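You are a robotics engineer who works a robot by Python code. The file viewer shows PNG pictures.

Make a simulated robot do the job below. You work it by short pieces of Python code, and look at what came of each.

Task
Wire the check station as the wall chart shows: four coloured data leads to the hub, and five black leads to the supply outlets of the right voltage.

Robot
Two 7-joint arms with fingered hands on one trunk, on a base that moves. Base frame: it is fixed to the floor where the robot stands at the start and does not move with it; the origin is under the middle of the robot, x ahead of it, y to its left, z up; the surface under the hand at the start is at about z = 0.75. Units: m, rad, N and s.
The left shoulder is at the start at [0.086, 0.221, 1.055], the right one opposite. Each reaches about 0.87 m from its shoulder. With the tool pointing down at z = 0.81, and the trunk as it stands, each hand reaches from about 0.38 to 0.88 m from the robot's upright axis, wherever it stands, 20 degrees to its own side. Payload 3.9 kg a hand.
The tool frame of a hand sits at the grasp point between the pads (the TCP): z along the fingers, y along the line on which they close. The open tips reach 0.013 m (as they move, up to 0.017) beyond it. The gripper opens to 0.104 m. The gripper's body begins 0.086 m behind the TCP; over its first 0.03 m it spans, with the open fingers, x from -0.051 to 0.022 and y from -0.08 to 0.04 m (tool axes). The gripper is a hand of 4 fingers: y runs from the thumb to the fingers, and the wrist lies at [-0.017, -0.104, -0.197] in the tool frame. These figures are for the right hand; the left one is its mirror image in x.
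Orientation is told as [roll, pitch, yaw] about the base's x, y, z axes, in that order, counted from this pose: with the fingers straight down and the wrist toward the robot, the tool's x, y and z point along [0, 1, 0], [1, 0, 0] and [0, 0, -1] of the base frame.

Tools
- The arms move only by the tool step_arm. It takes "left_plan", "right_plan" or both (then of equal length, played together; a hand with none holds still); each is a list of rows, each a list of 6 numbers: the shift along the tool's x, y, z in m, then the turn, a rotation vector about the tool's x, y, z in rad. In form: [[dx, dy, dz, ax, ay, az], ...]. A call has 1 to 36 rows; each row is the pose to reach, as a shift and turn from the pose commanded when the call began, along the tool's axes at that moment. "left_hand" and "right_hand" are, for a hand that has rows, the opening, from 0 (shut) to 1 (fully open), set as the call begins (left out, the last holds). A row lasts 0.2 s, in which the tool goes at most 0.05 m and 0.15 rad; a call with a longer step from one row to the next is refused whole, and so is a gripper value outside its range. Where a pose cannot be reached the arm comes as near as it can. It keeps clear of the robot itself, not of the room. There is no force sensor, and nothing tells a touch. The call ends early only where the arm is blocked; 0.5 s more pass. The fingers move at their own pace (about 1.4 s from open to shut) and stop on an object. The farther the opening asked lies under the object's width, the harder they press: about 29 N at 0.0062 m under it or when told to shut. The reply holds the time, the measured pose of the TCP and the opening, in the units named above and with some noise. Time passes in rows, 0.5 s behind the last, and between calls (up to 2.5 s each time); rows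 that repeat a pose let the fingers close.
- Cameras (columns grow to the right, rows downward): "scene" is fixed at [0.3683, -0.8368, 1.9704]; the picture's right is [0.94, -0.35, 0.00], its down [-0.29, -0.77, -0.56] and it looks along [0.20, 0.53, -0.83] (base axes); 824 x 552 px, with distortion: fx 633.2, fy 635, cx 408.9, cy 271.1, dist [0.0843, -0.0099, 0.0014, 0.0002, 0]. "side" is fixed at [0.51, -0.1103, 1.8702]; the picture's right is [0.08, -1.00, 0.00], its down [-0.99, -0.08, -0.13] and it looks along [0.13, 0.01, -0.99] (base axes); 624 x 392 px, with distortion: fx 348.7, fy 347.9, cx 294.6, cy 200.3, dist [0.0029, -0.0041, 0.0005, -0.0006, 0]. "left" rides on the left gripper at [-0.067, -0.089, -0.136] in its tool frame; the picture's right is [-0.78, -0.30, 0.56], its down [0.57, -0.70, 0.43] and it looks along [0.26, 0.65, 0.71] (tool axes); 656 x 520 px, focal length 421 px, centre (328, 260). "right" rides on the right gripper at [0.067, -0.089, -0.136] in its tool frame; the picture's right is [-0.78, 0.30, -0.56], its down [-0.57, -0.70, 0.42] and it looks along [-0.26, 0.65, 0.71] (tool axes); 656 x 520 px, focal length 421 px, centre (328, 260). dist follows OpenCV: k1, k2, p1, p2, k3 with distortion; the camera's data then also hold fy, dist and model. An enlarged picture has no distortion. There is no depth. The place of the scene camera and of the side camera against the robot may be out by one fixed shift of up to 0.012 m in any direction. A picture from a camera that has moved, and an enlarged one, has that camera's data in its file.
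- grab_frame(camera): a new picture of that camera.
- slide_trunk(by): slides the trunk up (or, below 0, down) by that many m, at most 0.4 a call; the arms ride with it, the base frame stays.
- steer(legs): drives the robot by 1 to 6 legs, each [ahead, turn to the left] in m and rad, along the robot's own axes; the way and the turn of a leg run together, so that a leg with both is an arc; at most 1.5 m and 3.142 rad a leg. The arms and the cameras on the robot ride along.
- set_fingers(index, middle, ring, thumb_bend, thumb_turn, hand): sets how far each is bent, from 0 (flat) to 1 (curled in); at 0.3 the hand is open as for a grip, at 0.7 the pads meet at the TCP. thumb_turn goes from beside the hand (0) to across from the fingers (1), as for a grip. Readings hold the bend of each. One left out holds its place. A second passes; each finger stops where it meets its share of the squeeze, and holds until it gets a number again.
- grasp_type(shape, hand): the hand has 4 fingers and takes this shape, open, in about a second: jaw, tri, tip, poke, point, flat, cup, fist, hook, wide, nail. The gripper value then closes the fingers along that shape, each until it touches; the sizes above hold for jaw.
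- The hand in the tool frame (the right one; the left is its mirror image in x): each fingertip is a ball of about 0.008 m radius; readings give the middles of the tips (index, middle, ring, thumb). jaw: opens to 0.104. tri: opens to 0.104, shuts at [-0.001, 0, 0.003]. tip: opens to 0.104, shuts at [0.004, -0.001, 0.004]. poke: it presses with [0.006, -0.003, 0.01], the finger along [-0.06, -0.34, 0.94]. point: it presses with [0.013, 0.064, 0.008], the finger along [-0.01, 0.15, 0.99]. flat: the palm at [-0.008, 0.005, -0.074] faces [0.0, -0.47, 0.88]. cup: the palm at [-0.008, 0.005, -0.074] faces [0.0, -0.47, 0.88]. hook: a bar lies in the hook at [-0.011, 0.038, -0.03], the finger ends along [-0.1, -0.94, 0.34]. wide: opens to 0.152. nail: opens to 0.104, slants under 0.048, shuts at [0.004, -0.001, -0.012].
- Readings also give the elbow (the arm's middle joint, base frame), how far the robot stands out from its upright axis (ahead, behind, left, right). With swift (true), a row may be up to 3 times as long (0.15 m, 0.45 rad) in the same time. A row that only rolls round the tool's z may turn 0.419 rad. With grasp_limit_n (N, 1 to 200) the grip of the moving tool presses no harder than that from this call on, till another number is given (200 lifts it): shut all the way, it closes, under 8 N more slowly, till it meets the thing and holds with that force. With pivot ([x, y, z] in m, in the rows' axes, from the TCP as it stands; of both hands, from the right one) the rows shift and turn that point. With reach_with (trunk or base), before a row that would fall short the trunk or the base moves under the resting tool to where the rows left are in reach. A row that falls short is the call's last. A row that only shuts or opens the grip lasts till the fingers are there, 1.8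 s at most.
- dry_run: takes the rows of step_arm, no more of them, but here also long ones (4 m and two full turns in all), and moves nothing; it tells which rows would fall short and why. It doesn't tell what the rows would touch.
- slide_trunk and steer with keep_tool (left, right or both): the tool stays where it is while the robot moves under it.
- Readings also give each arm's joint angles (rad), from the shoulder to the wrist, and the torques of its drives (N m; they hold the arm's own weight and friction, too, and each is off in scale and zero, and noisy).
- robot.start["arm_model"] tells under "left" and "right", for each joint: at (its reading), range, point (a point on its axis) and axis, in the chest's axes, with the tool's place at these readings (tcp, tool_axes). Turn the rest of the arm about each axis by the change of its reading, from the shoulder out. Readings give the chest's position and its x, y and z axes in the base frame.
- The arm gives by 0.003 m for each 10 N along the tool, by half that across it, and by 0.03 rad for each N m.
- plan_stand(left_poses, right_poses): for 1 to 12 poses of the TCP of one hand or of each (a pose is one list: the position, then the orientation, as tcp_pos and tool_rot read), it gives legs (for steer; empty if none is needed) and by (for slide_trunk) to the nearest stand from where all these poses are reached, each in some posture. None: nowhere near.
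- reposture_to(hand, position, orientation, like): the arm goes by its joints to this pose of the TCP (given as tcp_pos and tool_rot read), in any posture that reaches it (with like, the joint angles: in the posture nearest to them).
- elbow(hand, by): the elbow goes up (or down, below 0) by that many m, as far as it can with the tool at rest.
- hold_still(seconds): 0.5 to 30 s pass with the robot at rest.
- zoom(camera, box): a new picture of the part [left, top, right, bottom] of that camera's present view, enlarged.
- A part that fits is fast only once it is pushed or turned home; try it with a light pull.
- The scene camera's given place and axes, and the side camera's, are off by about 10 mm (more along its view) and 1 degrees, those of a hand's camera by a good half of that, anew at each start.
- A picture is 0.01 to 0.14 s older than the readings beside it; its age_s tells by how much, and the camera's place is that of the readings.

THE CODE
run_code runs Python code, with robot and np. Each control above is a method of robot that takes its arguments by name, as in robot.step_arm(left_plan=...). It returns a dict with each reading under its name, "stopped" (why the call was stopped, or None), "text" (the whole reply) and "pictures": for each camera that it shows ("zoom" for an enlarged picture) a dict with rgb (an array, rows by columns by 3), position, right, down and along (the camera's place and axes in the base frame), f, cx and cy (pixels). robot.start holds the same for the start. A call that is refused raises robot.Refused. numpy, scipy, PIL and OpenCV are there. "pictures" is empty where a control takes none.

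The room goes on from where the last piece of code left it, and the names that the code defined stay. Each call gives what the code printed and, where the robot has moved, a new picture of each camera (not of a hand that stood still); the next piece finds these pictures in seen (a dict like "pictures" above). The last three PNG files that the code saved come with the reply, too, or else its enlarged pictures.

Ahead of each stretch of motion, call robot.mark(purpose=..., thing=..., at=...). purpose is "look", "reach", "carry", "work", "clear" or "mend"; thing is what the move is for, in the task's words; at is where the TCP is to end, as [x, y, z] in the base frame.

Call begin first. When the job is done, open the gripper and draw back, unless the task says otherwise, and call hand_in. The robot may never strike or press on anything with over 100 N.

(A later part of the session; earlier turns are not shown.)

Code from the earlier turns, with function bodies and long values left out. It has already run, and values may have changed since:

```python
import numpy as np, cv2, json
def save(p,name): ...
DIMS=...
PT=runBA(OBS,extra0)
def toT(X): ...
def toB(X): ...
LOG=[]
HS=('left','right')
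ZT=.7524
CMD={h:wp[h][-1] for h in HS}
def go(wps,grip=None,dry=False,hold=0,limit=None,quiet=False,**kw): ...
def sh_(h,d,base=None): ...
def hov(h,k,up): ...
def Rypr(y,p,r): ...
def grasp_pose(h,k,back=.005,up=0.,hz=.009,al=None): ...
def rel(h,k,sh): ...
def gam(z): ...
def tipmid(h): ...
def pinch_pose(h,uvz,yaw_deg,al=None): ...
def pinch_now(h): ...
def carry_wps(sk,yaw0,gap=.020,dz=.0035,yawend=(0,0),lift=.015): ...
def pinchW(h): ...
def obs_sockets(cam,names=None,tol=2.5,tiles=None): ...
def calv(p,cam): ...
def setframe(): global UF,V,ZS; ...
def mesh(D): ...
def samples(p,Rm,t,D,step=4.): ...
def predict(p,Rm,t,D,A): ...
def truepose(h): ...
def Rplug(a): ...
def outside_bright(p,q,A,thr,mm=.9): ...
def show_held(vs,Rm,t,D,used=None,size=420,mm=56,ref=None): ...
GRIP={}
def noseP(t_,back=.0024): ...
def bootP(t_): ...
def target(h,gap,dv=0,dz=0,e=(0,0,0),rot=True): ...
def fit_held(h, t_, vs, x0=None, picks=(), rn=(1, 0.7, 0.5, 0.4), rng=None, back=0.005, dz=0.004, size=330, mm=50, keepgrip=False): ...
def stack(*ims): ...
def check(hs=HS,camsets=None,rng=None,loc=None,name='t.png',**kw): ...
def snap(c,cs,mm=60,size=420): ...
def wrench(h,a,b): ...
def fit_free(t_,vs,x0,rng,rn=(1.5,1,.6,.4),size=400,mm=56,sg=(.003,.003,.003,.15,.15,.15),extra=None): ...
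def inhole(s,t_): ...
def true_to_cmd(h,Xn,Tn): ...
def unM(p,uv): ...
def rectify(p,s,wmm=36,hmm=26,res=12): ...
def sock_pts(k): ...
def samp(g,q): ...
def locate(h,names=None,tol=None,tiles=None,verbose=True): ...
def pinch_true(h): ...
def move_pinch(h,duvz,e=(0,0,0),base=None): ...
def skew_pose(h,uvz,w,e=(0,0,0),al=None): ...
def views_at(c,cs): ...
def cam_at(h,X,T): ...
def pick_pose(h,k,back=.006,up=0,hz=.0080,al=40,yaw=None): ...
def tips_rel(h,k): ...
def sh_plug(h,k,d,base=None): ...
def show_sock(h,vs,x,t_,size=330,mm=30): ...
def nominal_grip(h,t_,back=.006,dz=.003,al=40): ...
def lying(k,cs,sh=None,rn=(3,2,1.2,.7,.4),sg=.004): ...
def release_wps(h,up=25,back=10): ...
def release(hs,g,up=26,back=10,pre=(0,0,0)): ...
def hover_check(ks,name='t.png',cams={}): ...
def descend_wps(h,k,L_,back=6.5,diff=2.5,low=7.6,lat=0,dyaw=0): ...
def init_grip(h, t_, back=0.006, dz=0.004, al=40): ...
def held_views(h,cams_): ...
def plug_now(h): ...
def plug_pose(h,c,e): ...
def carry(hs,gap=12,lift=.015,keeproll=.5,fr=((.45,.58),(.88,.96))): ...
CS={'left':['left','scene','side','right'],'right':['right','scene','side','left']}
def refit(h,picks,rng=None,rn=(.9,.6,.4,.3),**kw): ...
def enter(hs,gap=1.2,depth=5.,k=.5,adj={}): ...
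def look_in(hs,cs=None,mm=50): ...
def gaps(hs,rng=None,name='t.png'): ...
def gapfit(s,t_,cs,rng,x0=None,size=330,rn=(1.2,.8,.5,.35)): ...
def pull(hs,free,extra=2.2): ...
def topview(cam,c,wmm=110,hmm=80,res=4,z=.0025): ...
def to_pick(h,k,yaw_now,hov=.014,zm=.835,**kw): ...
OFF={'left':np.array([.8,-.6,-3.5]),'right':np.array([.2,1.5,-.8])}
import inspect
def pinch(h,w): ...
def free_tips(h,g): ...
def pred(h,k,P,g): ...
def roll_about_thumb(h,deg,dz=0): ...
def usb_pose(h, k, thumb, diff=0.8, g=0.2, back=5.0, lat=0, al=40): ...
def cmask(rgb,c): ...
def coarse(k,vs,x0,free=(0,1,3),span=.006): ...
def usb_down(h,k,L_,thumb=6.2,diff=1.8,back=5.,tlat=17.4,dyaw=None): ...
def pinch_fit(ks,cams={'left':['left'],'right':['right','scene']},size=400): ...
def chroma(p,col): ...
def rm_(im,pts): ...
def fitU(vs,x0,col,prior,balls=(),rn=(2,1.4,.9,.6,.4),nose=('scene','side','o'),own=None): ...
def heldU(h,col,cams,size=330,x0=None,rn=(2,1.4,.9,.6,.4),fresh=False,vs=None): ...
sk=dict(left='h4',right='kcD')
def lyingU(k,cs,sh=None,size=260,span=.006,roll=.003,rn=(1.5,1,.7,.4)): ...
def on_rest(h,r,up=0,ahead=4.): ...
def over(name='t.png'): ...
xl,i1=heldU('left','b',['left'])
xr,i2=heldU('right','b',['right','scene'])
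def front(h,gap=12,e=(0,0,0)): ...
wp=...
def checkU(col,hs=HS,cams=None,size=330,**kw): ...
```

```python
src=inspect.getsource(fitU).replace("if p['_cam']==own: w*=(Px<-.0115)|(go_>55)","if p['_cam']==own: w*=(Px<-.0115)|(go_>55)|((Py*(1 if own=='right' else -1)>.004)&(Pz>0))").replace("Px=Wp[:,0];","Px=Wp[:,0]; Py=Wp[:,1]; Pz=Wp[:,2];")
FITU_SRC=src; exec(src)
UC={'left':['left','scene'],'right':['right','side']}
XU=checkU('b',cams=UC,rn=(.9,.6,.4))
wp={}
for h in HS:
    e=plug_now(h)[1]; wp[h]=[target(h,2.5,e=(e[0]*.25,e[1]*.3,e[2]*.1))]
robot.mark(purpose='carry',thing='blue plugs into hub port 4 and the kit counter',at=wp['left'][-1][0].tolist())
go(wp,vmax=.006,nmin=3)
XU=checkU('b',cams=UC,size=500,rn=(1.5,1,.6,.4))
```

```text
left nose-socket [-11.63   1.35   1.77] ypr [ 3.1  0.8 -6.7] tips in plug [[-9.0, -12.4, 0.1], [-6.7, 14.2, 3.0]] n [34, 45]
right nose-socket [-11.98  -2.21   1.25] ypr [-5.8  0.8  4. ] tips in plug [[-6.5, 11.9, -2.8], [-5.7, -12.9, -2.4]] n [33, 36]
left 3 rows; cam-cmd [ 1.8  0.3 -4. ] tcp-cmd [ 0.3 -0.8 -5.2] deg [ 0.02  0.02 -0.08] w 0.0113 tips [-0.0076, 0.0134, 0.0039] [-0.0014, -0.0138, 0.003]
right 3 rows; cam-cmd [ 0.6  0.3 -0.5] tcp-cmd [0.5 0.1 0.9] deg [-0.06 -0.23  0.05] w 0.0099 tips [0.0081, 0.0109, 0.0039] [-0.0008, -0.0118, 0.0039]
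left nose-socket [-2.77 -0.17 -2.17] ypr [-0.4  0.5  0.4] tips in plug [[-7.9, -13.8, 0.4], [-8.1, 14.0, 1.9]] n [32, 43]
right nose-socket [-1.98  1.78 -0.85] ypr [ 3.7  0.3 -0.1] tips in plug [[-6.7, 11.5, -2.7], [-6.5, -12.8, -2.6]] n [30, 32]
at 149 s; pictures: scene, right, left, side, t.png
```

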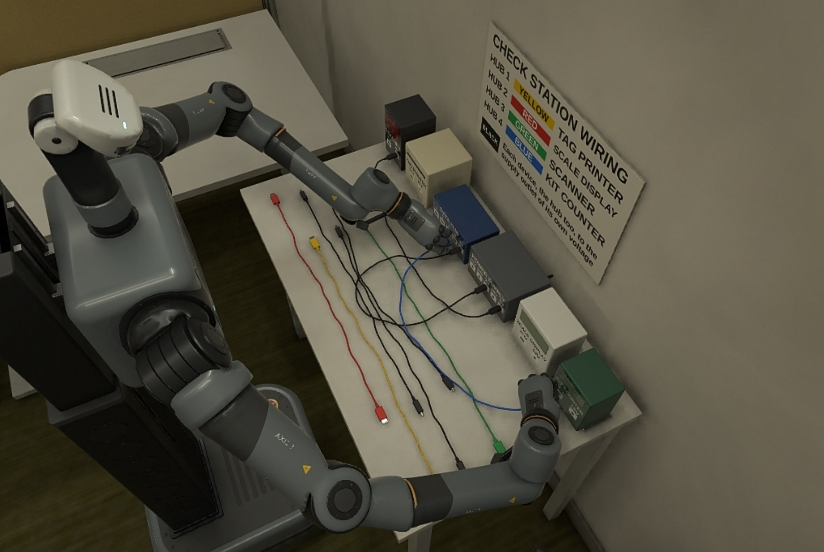

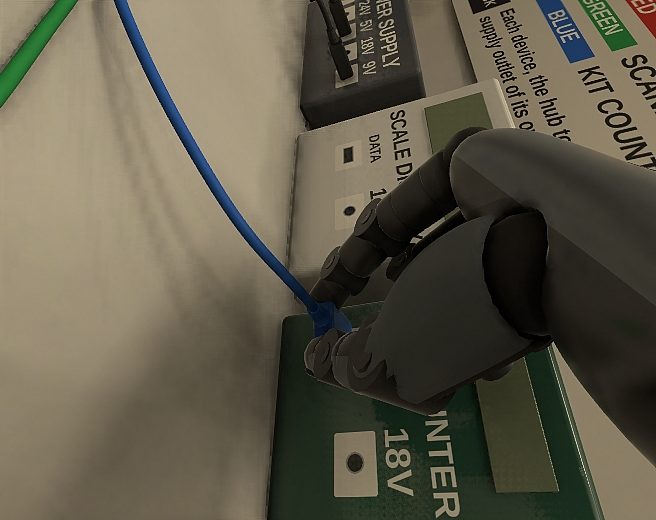

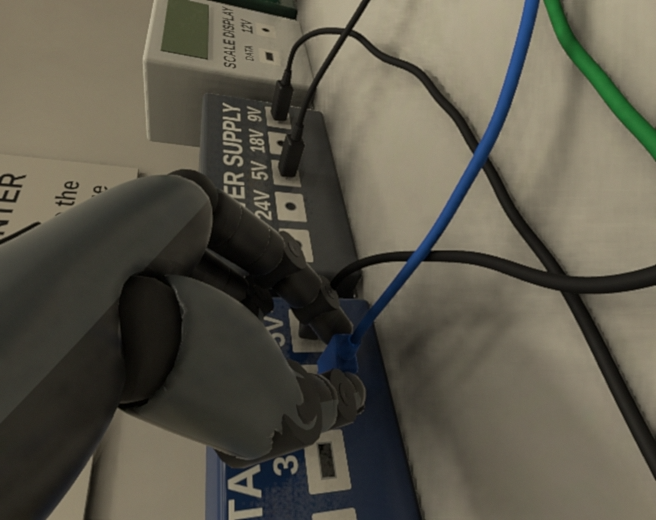

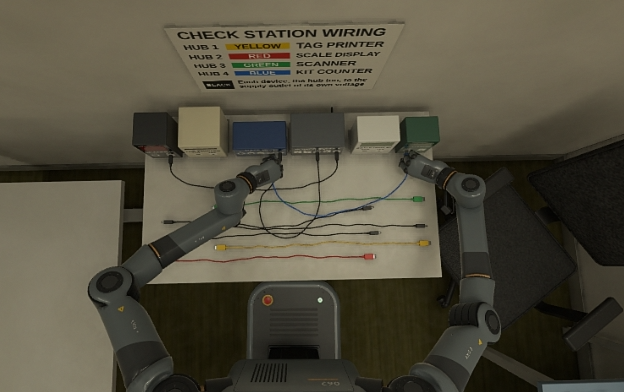

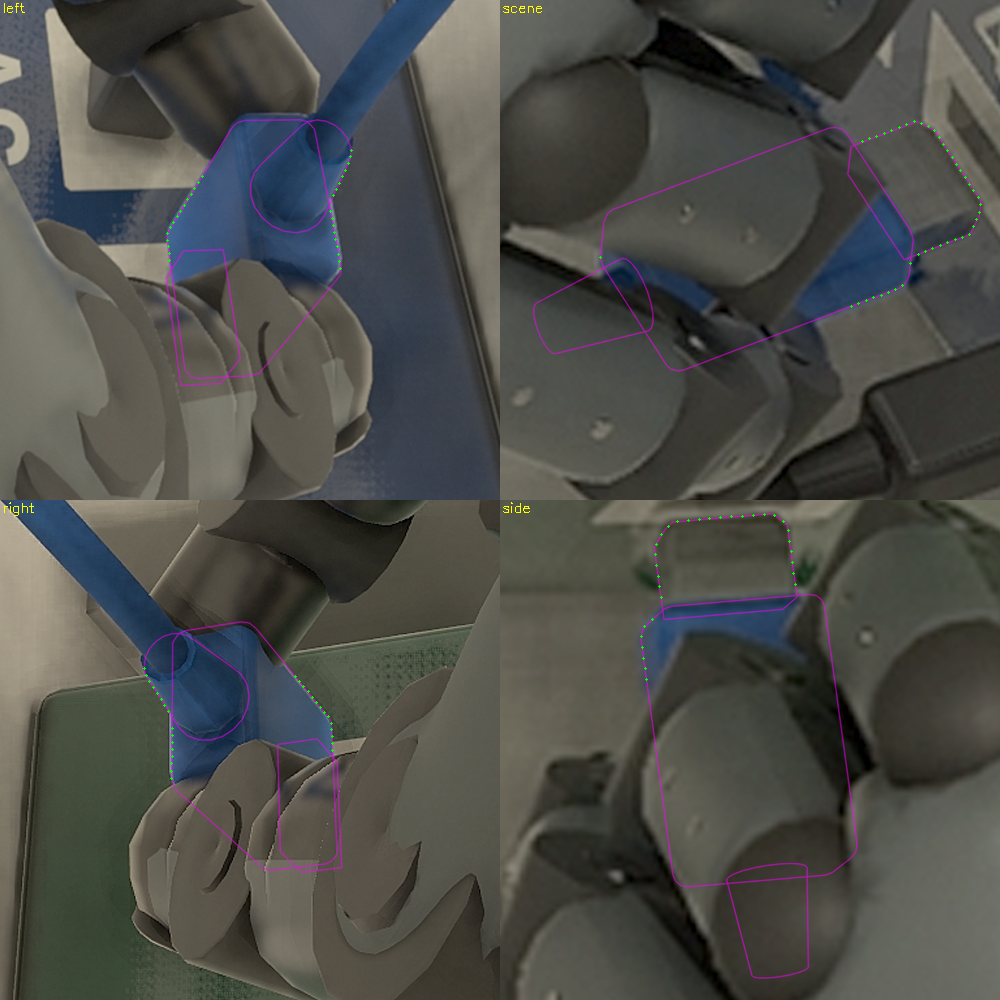

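```python
b0=LOG[-1]
wp=enter(HS,gap=1.3,depth=5,k=.5,adj={'left':(0,.4),'right':(0,0)})
robot.mark(purpose='work',thing='push the blue plugs into hub port 4 and the kit counter',at=wp['left'][-1][0].tolist())
go(wp,vmax=.003)
XU=checkU('b',cams=UC,size=500,rn=(1.5,1,.6,.4))
for h in HS: print(h,wrench(h,b0,LOG[-1])[0])
```

```text
left 3 rows; cam-cmd [-3.2 -1.2 -3. ] tcp-cmd [-2.4 -1.2 -4. ] deg [-0.2   0.16 -0.05] w 0.0107 tips [-0.0076, 0.0134, 0.0039] [0.0014, -0.012, 0.0037]
right 3 rows; cam-cmd [-1.  -0.1  2.6] tcp-cmd [-0.6 -0.2  1. ] deg [ 0.09 -0.68  0.08] w 0.0104 tips [0.0087, 0.0112, 0.0027] [-0.0008, -0.0118, 0.0039]
left nose-socket [-0.25 -3.81  2.14] ypr [-3.8  0.6  9.1] tips in plug [[-6.7, -12.9, 1.0], [-5.9, 14.0, -0.3]] n [24, 50]
right nose-socket [ 2.32  0.22 -0.06] ypr [ 2.   3.1 -0. ] tips in plug [[-7.7, 11.9, -1.7], [-6.5, -13.0, -2.3]] n [30, 32]
left [ 9.0937 -1.8977 -1.8233]
right [ 4.7817  0.8768 -0.6958]
at 150 s; pictures: scene, right, left, side, t.png
```

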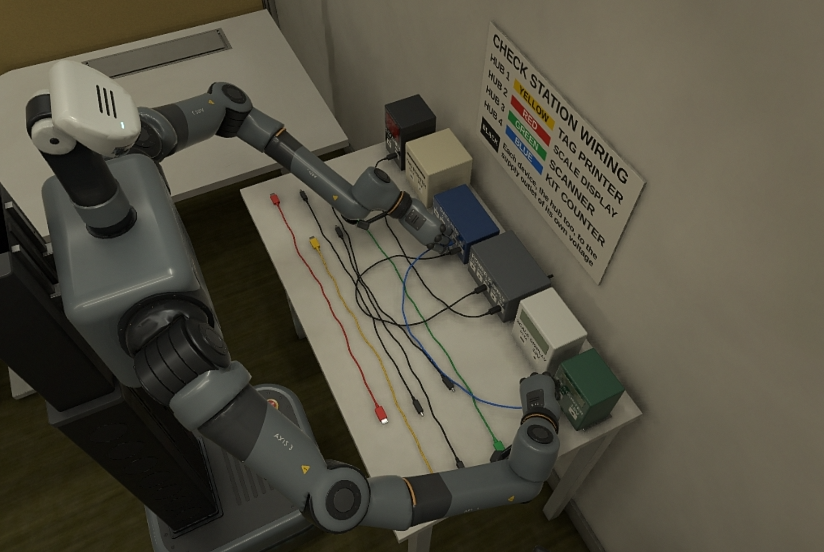

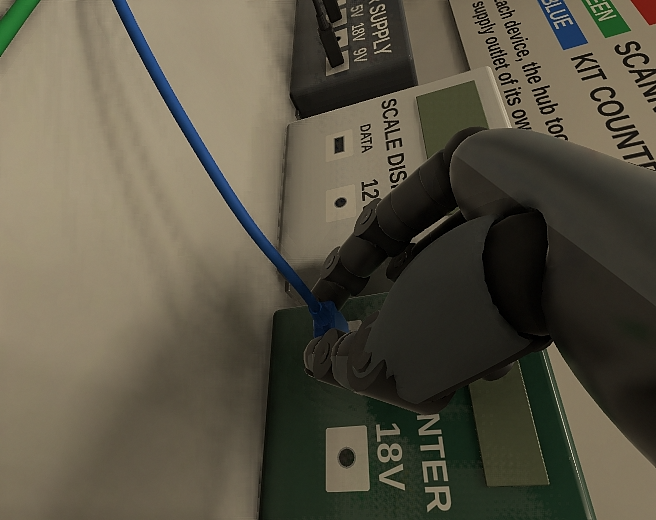

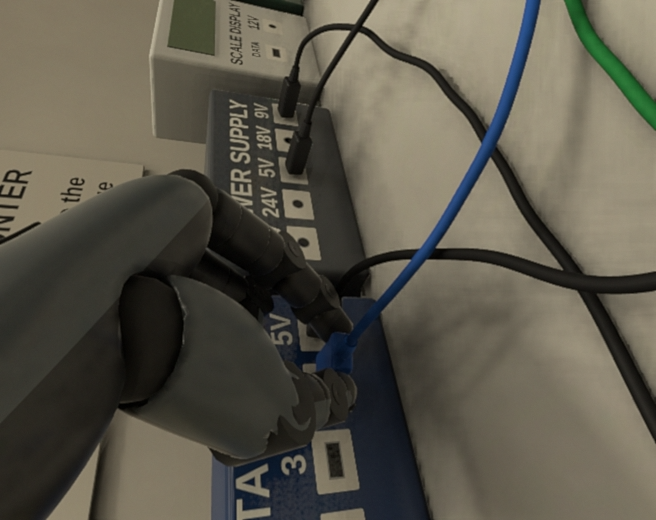

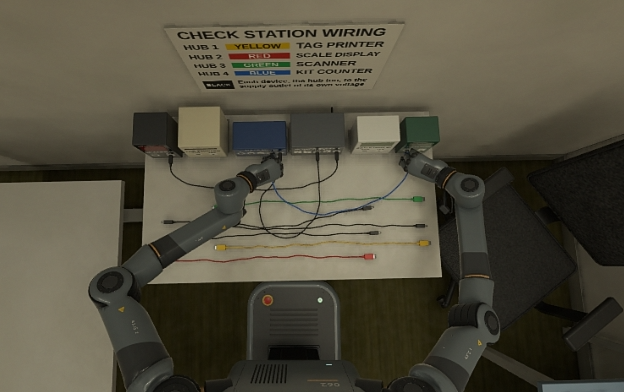

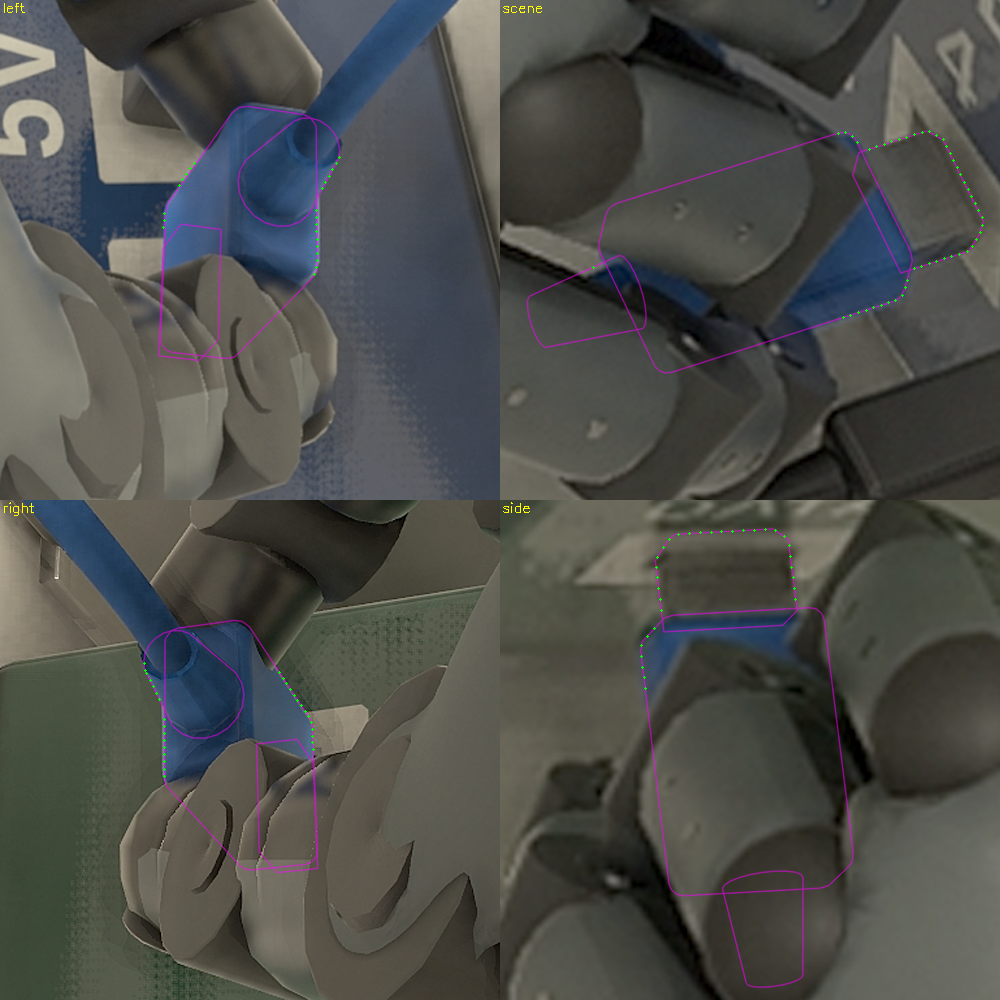

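```python
wp={'left':[sh_('left',[-5,1,-.5]),sh_('left',[-6,1.5,-1])],'right':[sh_('right',[3.5,0,-1.2]),sh_('right',[11,0,-2.5])]}
robot.mark(purpose='work',thing='push the blue plug home in the kit counter; square the other before hub port 4',at=wp['right'][-1][0].tolist())
go(wp,vmax=.004)
XU=checkU('b',cams=UC,size=500,rn=(2,1.5,1,.6,.4))
for h in HS: print(h,wrench(h,b0,LOG[-1])[0])
```

```text
left 4 rows; cam-cmd [ 1.5  0.2 -3.5] tcp-cmd [ 1.   0.7 -4.2] deg [-0.22 -0.04  0.16] w 0.0097 tips [-0.0076, 0.0134, 0.0039] [0.0014, -0.0129, 0.0028]
right 4 rows; cam-cmd [-6.8 -0.4 -0.9] tcp-cmd [-6.3 -1.3 -1.3] deg [ 0.11 -0.28  0.2 ] w 0.0102 tips [0.0087, 0.0089, 0.0021] [-0.0037, -0.012, 0.0022]
left nose-socket [-2.2   0.3   0.87] ypr [-2.7  0.2  6.8] tips in plug [[-7.7, -13.3, 1.1], [-7.2, 14.5, 1.3]] n [31, 50]
right nose-socket [5.35 0.72 0.19] ypr [ 8.4 -6.3 -2.2] tips in plug [[-5.9, 11.6, -2.0], [-5.0, -12.6, -0.8]] n [29, 28]
left [ 3.0436 -2.0554 -1.6841]
right [15.0363  1.9481 -0.0829]
at 152 s; pictures: scene, right, left, side, t.png
```

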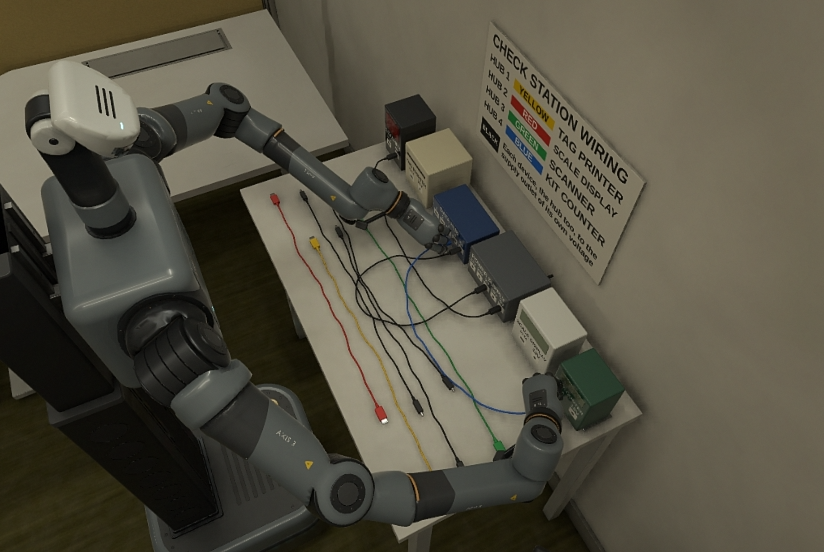

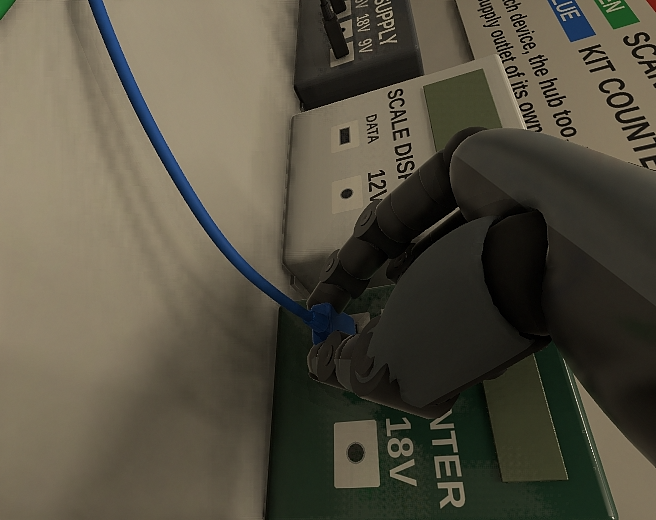

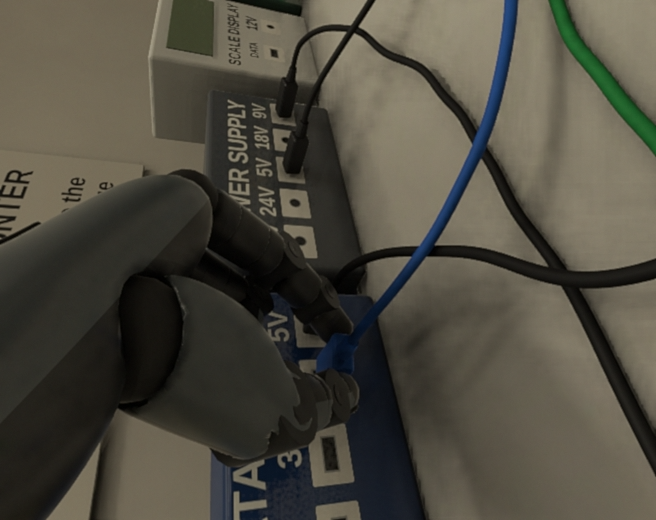

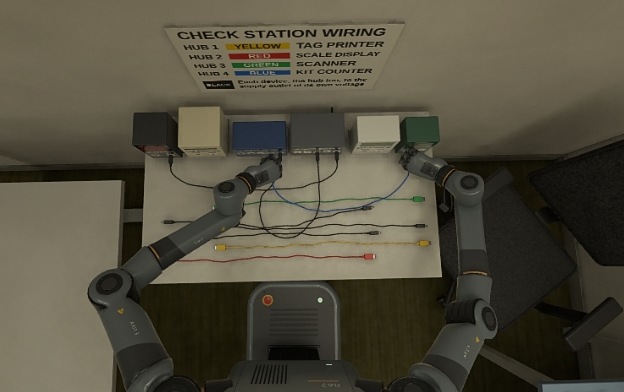

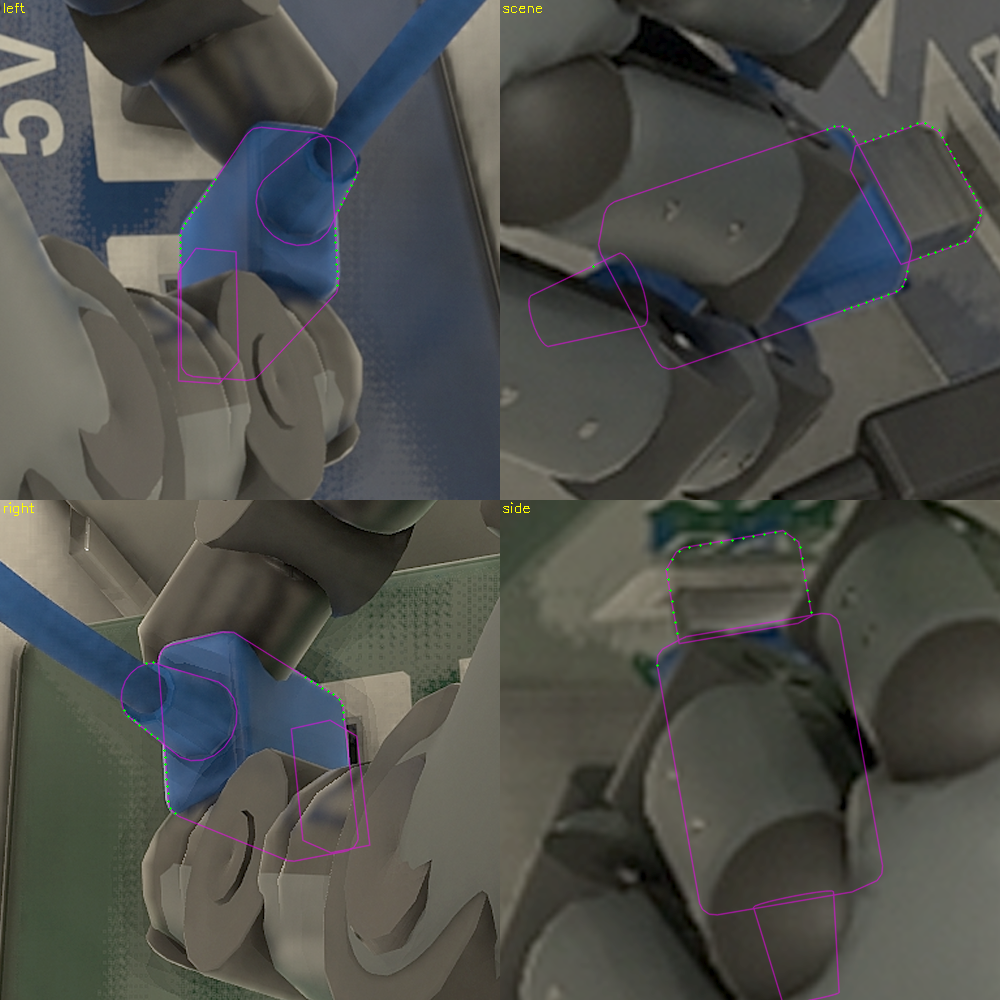

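```python
e=plug_now('left')[1]
wp={'left':[target('left',2.2,dz=.3,e=(e[0]*.5,0,.7))],'right':[sh_('right',[1,3.2,2.6])]}
go(wp,vmax=.002,hold=1)
XU=checkU('b',cams=UC,size=500,rn=(2,1.5,1,.6,.4))
for h in HS: print(h,wrench(h,b0,LOG[-1])[0])
```

```text
left 3 rows; cam-cmd [ 0.4  0.2 -3.2] tcp-cmd [ 0.5 -0.3 -3.8] deg [-0.07 -0.15  0.29] w 0.0098 tips [-0.0076, 0.0134, 0.0039] [0.0014, -0.0129, 0.0028]
right 3 rows; cam-cmd [-4.1 -2.3 -1.7] tcp-cmd [-4.2 -1.3 -0.1] deg [ 0.01 -0.24  0.1 ] w 0.0098 tips [0.0078, 0.0094, 0.0033] [-0.0007, -0.0121, 0.0028]
left nose-socket [-1.72 -0.97  0.57] ypr [-2.5 -0.3  0.8] tips in plug [[-7.9, -13.4, 0.9], [-8.0, 14.4, 1.1]] n [29, 44]
right nose-socket [9.04 0.47 0.17] ypr [ 2.7 -0.5 -1.2] tips in plug [[-5.0, 11.4, -2.1], [-5.4, -11.7, -2.1]] n [27, 25]
left [-3.6786  0.959   2.3817]
right [12.8687  2.3326 -0.4021]
at 154 s; pictures: scene, right, left, side, t.png
```

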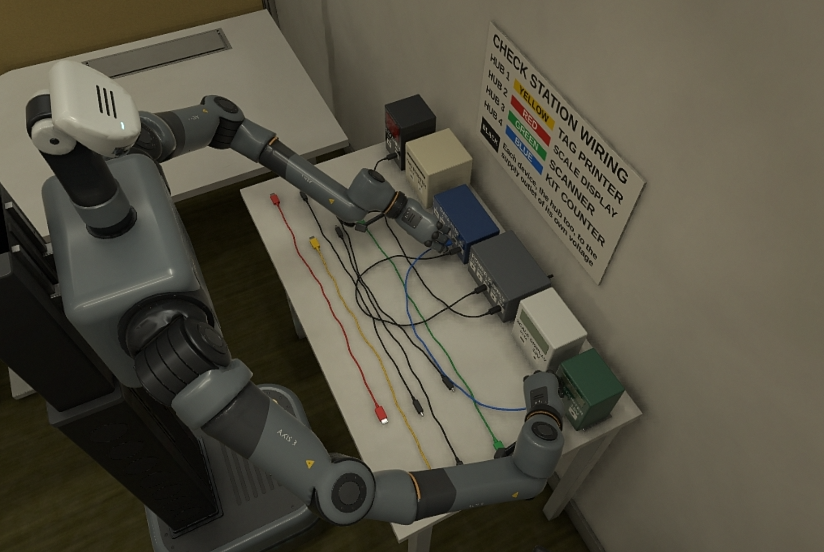

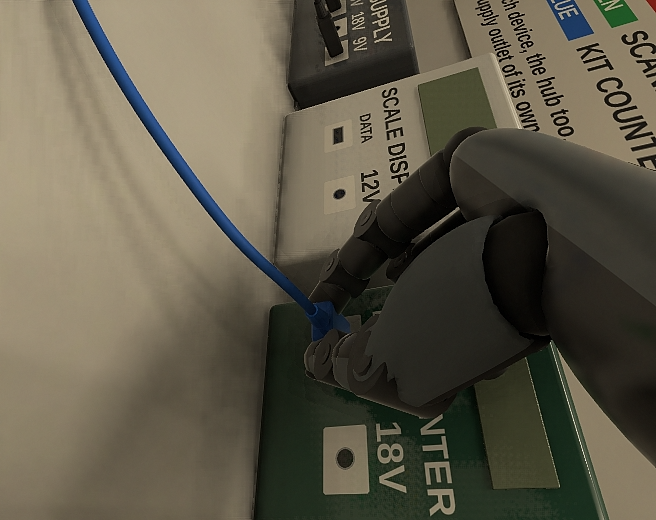

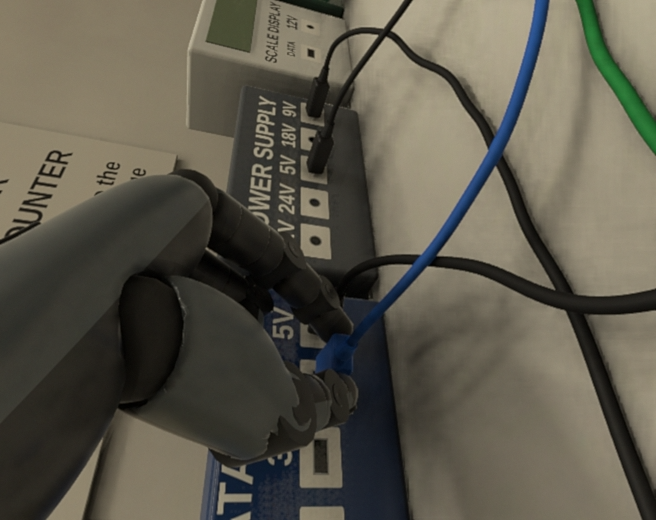

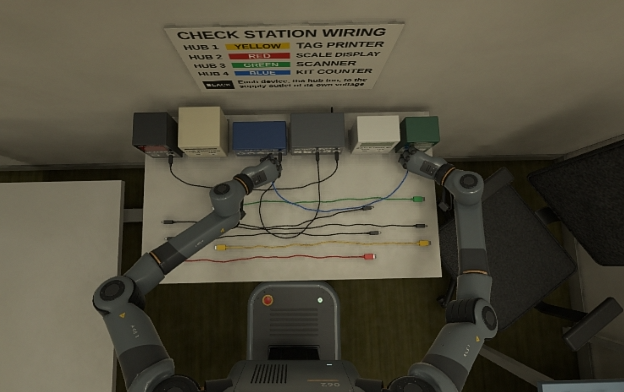

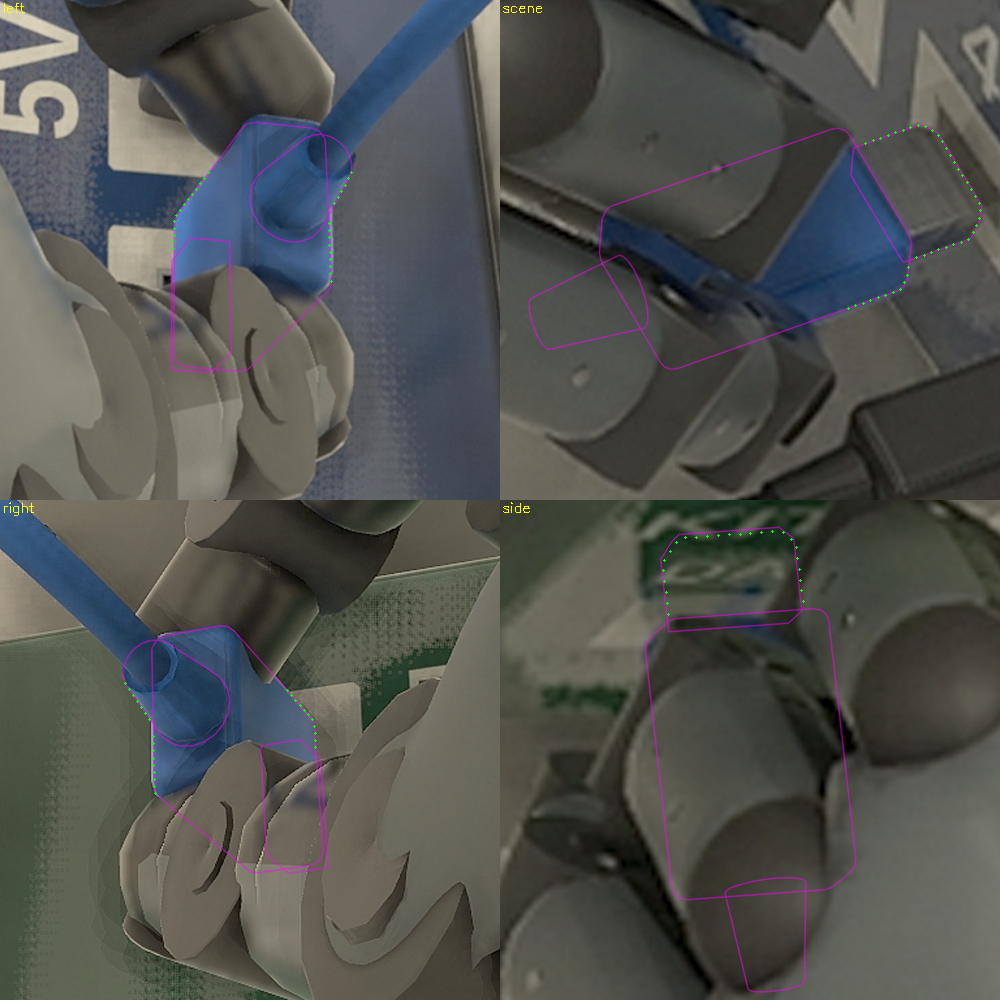

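```python
def home_view(s,t_,cs,size=450,mm=40,gap=0):
    vs=views_at(PT[s]+toB([-.008,0,0]),cs); D=DIMS[t_]
    return show_held(vs,Rplug(np.zeros(3)),PT[s]+toB([-D['L']/2-gap/1000,0,0]),D,size=size,mm=mm)
a=home_view('kcD','U',['side','right','scene']); b=snap(PT['kcD']+toB([-.008,0,0]),['side','right','scene'],mm=40,size=450)
save(stack(a,b),'t.png')
```

```text
at 154 s; pictures: t.png
```

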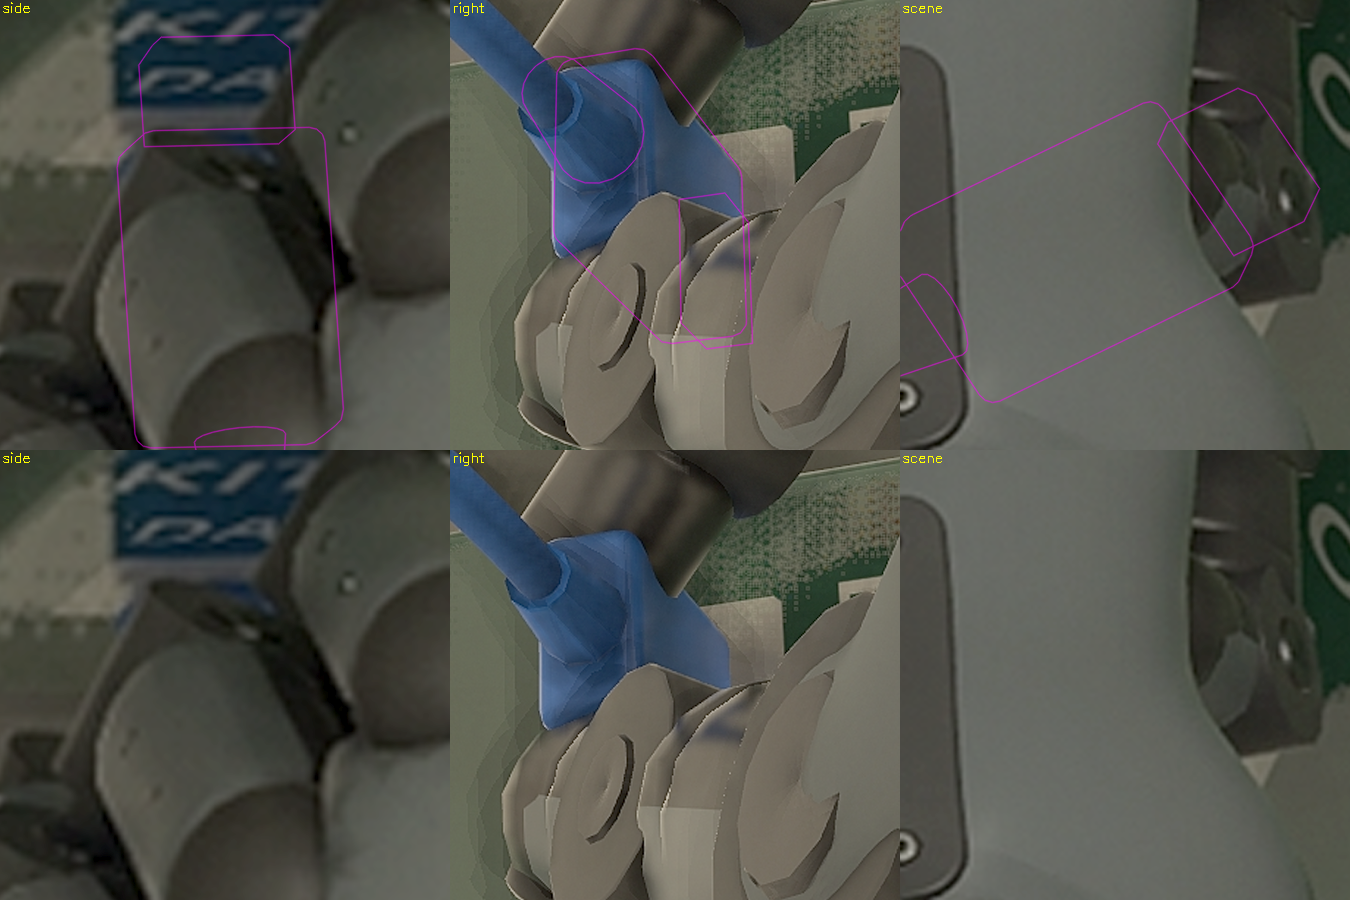

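```python
robot.mark(purpose='work',thing='press the blue plug home in the kit counter and try it with a light pull',at=CMD['right'][0].tolist())
go({'right':[sh_('right',[1.8,.8,0]),sh_('right',[1.8,.8,0]),sh_('right',[-7,-1,-.3])]},vmax=.005)
XU=checkU('b',cams=UC,size=400,rn=(1.5,1,.6,.4))
for h in HS: print(h,wrench(h,b0,LOG[-1])[0])
save(home_view('kcD','U',['side','right']),'a.png')
```

```text
right 4 rows; cam-cmd [-0.   1.1 -0.2] tcp-cmd [ 1.7  0.6 -0.5] deg [ 0.03 -0.57 -0.19] w 0.0093 tips [0.008, 0.0093, 0.0027] [-0.0019, -0.0125, 0.0018]
left nose-socket [-0.71  0.05 -0.36] ypr [-2.5 -0.8  2.9] tips in plug [[-7.3, -13.2, 1.3], [-7.4, 14.6, 0.5]] n [31, 44]
right nose-socket [9.06 0.48 0.1 ] ypr [ 0.8 -0.3 -0.2] tips in plug [[-7.6, 10.9, -2.1], [-6.6, -12.9, -0.7]] n [31, 27]
left [-1.644   0.5733  1.1479]
right [-2.2735  2.1724  0.56  ]
at 155 s; pictures: scene, side, t.png, a.png
```

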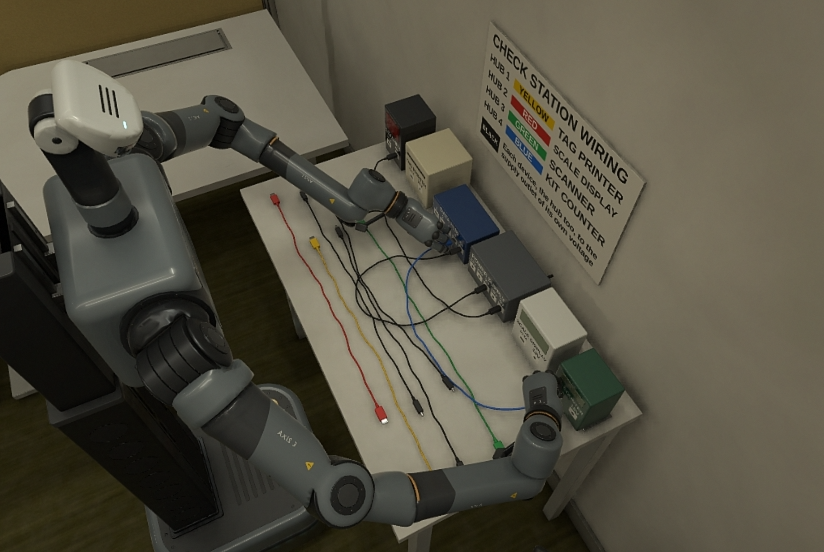

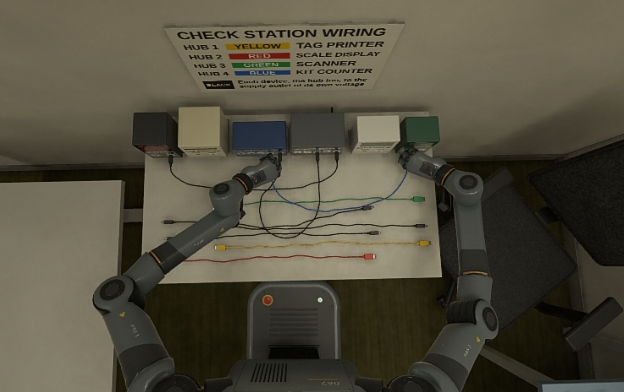

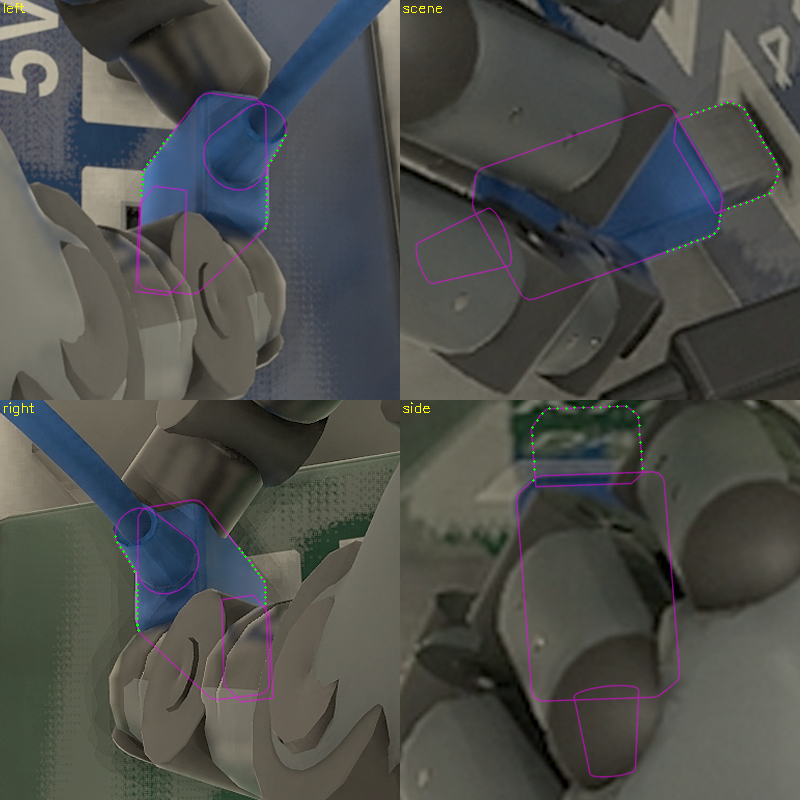

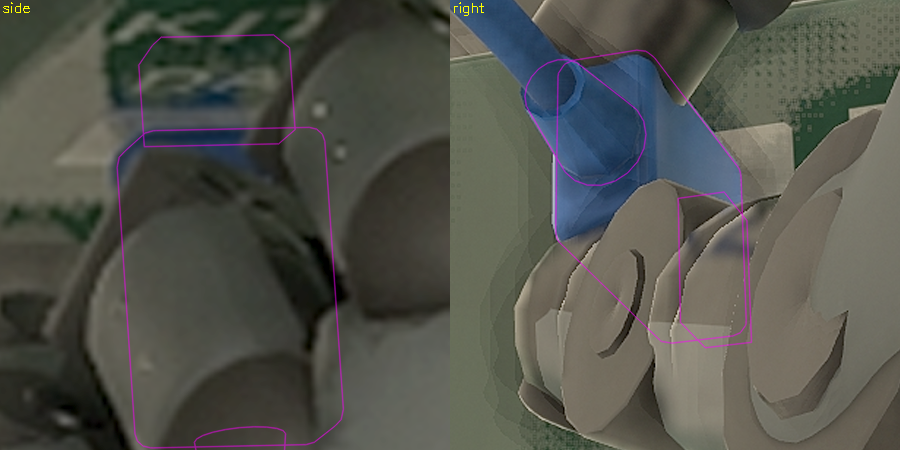

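```python
b0=LOG[-1]
robot.mark(purpose='work',thing='push the blue plug into hub port 4',at=sh_('left',[14,0,0])[0].tolist())
go({'left':[move_pinch('left',[5,.5,.1],e=(0,0,-1.2))]},vmax=.003)
XU=checkU('b',hs=['left'],cams=UC,size=500,rn=(1.5,1,.6,.4)); print(wrench('left',b0,LOG[-1])[0])
```

```text
left 2 rows; cam-cmd [ 0.5 -0.7 -4.1] tcp-cmd [-0.5  0.  -6.1] deg [-0.11  0.08  0.17] w 0.0107 tips [-0.0076, 0.0134, 0.0039] [0.002, -0.0138, 0.0022]
left nose-socket [ 1.23 -0.73  0.37] ypr [-4.1 -0.2  3.6] tips in plug [[-5.8, -13.5, 1.1], [-6.8, 15.3, -0.0]] n [32, 46]
[ 3.0074 -0.8485 -0.0123]
at 156 s; pictures: scene, left, side, t.png
```

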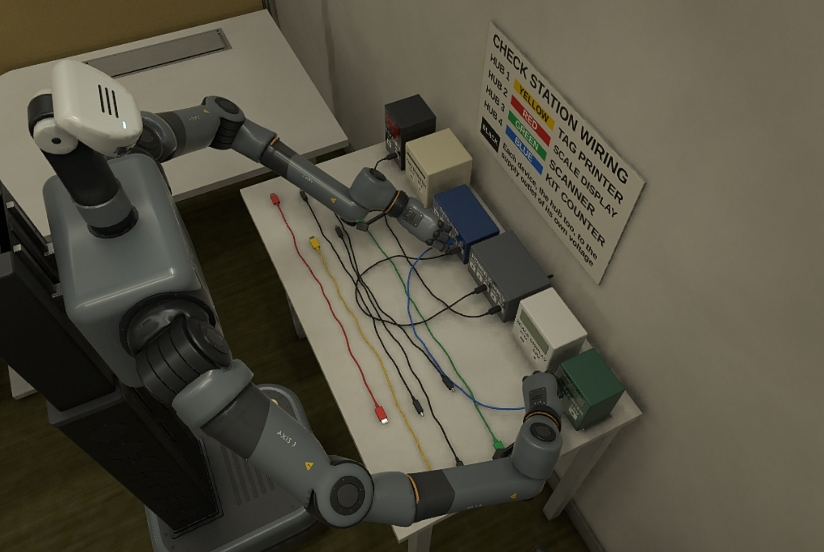

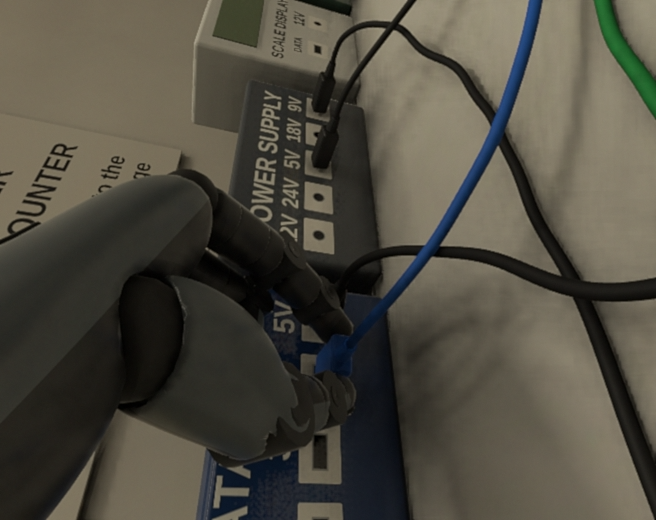

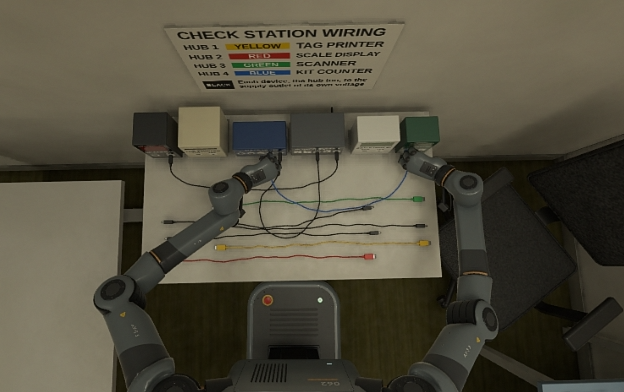

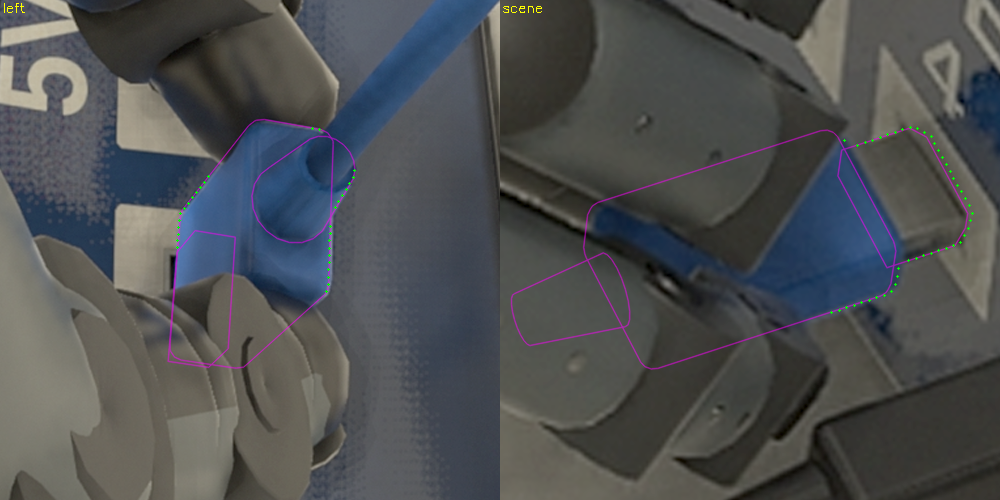

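```python
FITU_SRC=FITU_SRC.replace("o=p['position']\n","w*=~(isn&(Wp@RT[:,0]>UF-.0012)); o=p['position']\n"); exec(FITU_SRC)
go({'left':[sh_('left',[3,-1.6,0]),sh_('left',[12.5,-4,-.5])]},vmax=.004,hold=1)
XU=checkU('b',hs=['left'],cams=UC,size=450,rn=(2,1.5,1,.6,.4)); print(wrench('left',b0,LOG[-1])[0])
save(home_view('h4','U',['scene','left']),'a.png')
```

```text
left 4 rows; cam-cmd [-3.3  1.6 -4.3] tcp-cmd [-2.6  0.8 -5. ] deg [-0.11  0.26  0.23] w 0.0107 tips [-0.0082, 0.0106, 0.003] [0.0023, -0.0125, 0.0021]
left nose-socket [ 8.72 -0.18  0.58] ypr [-1.5 -1.3  4.1] tips in plug [[-6.4, -13.2, 0.7], [-4.1, 12.1, 0.3]] n [32, 11]
[15.5212 -4.9099 -3.175 ]
at 157 s; pictures: scene, left, side, t.png, a.png
```

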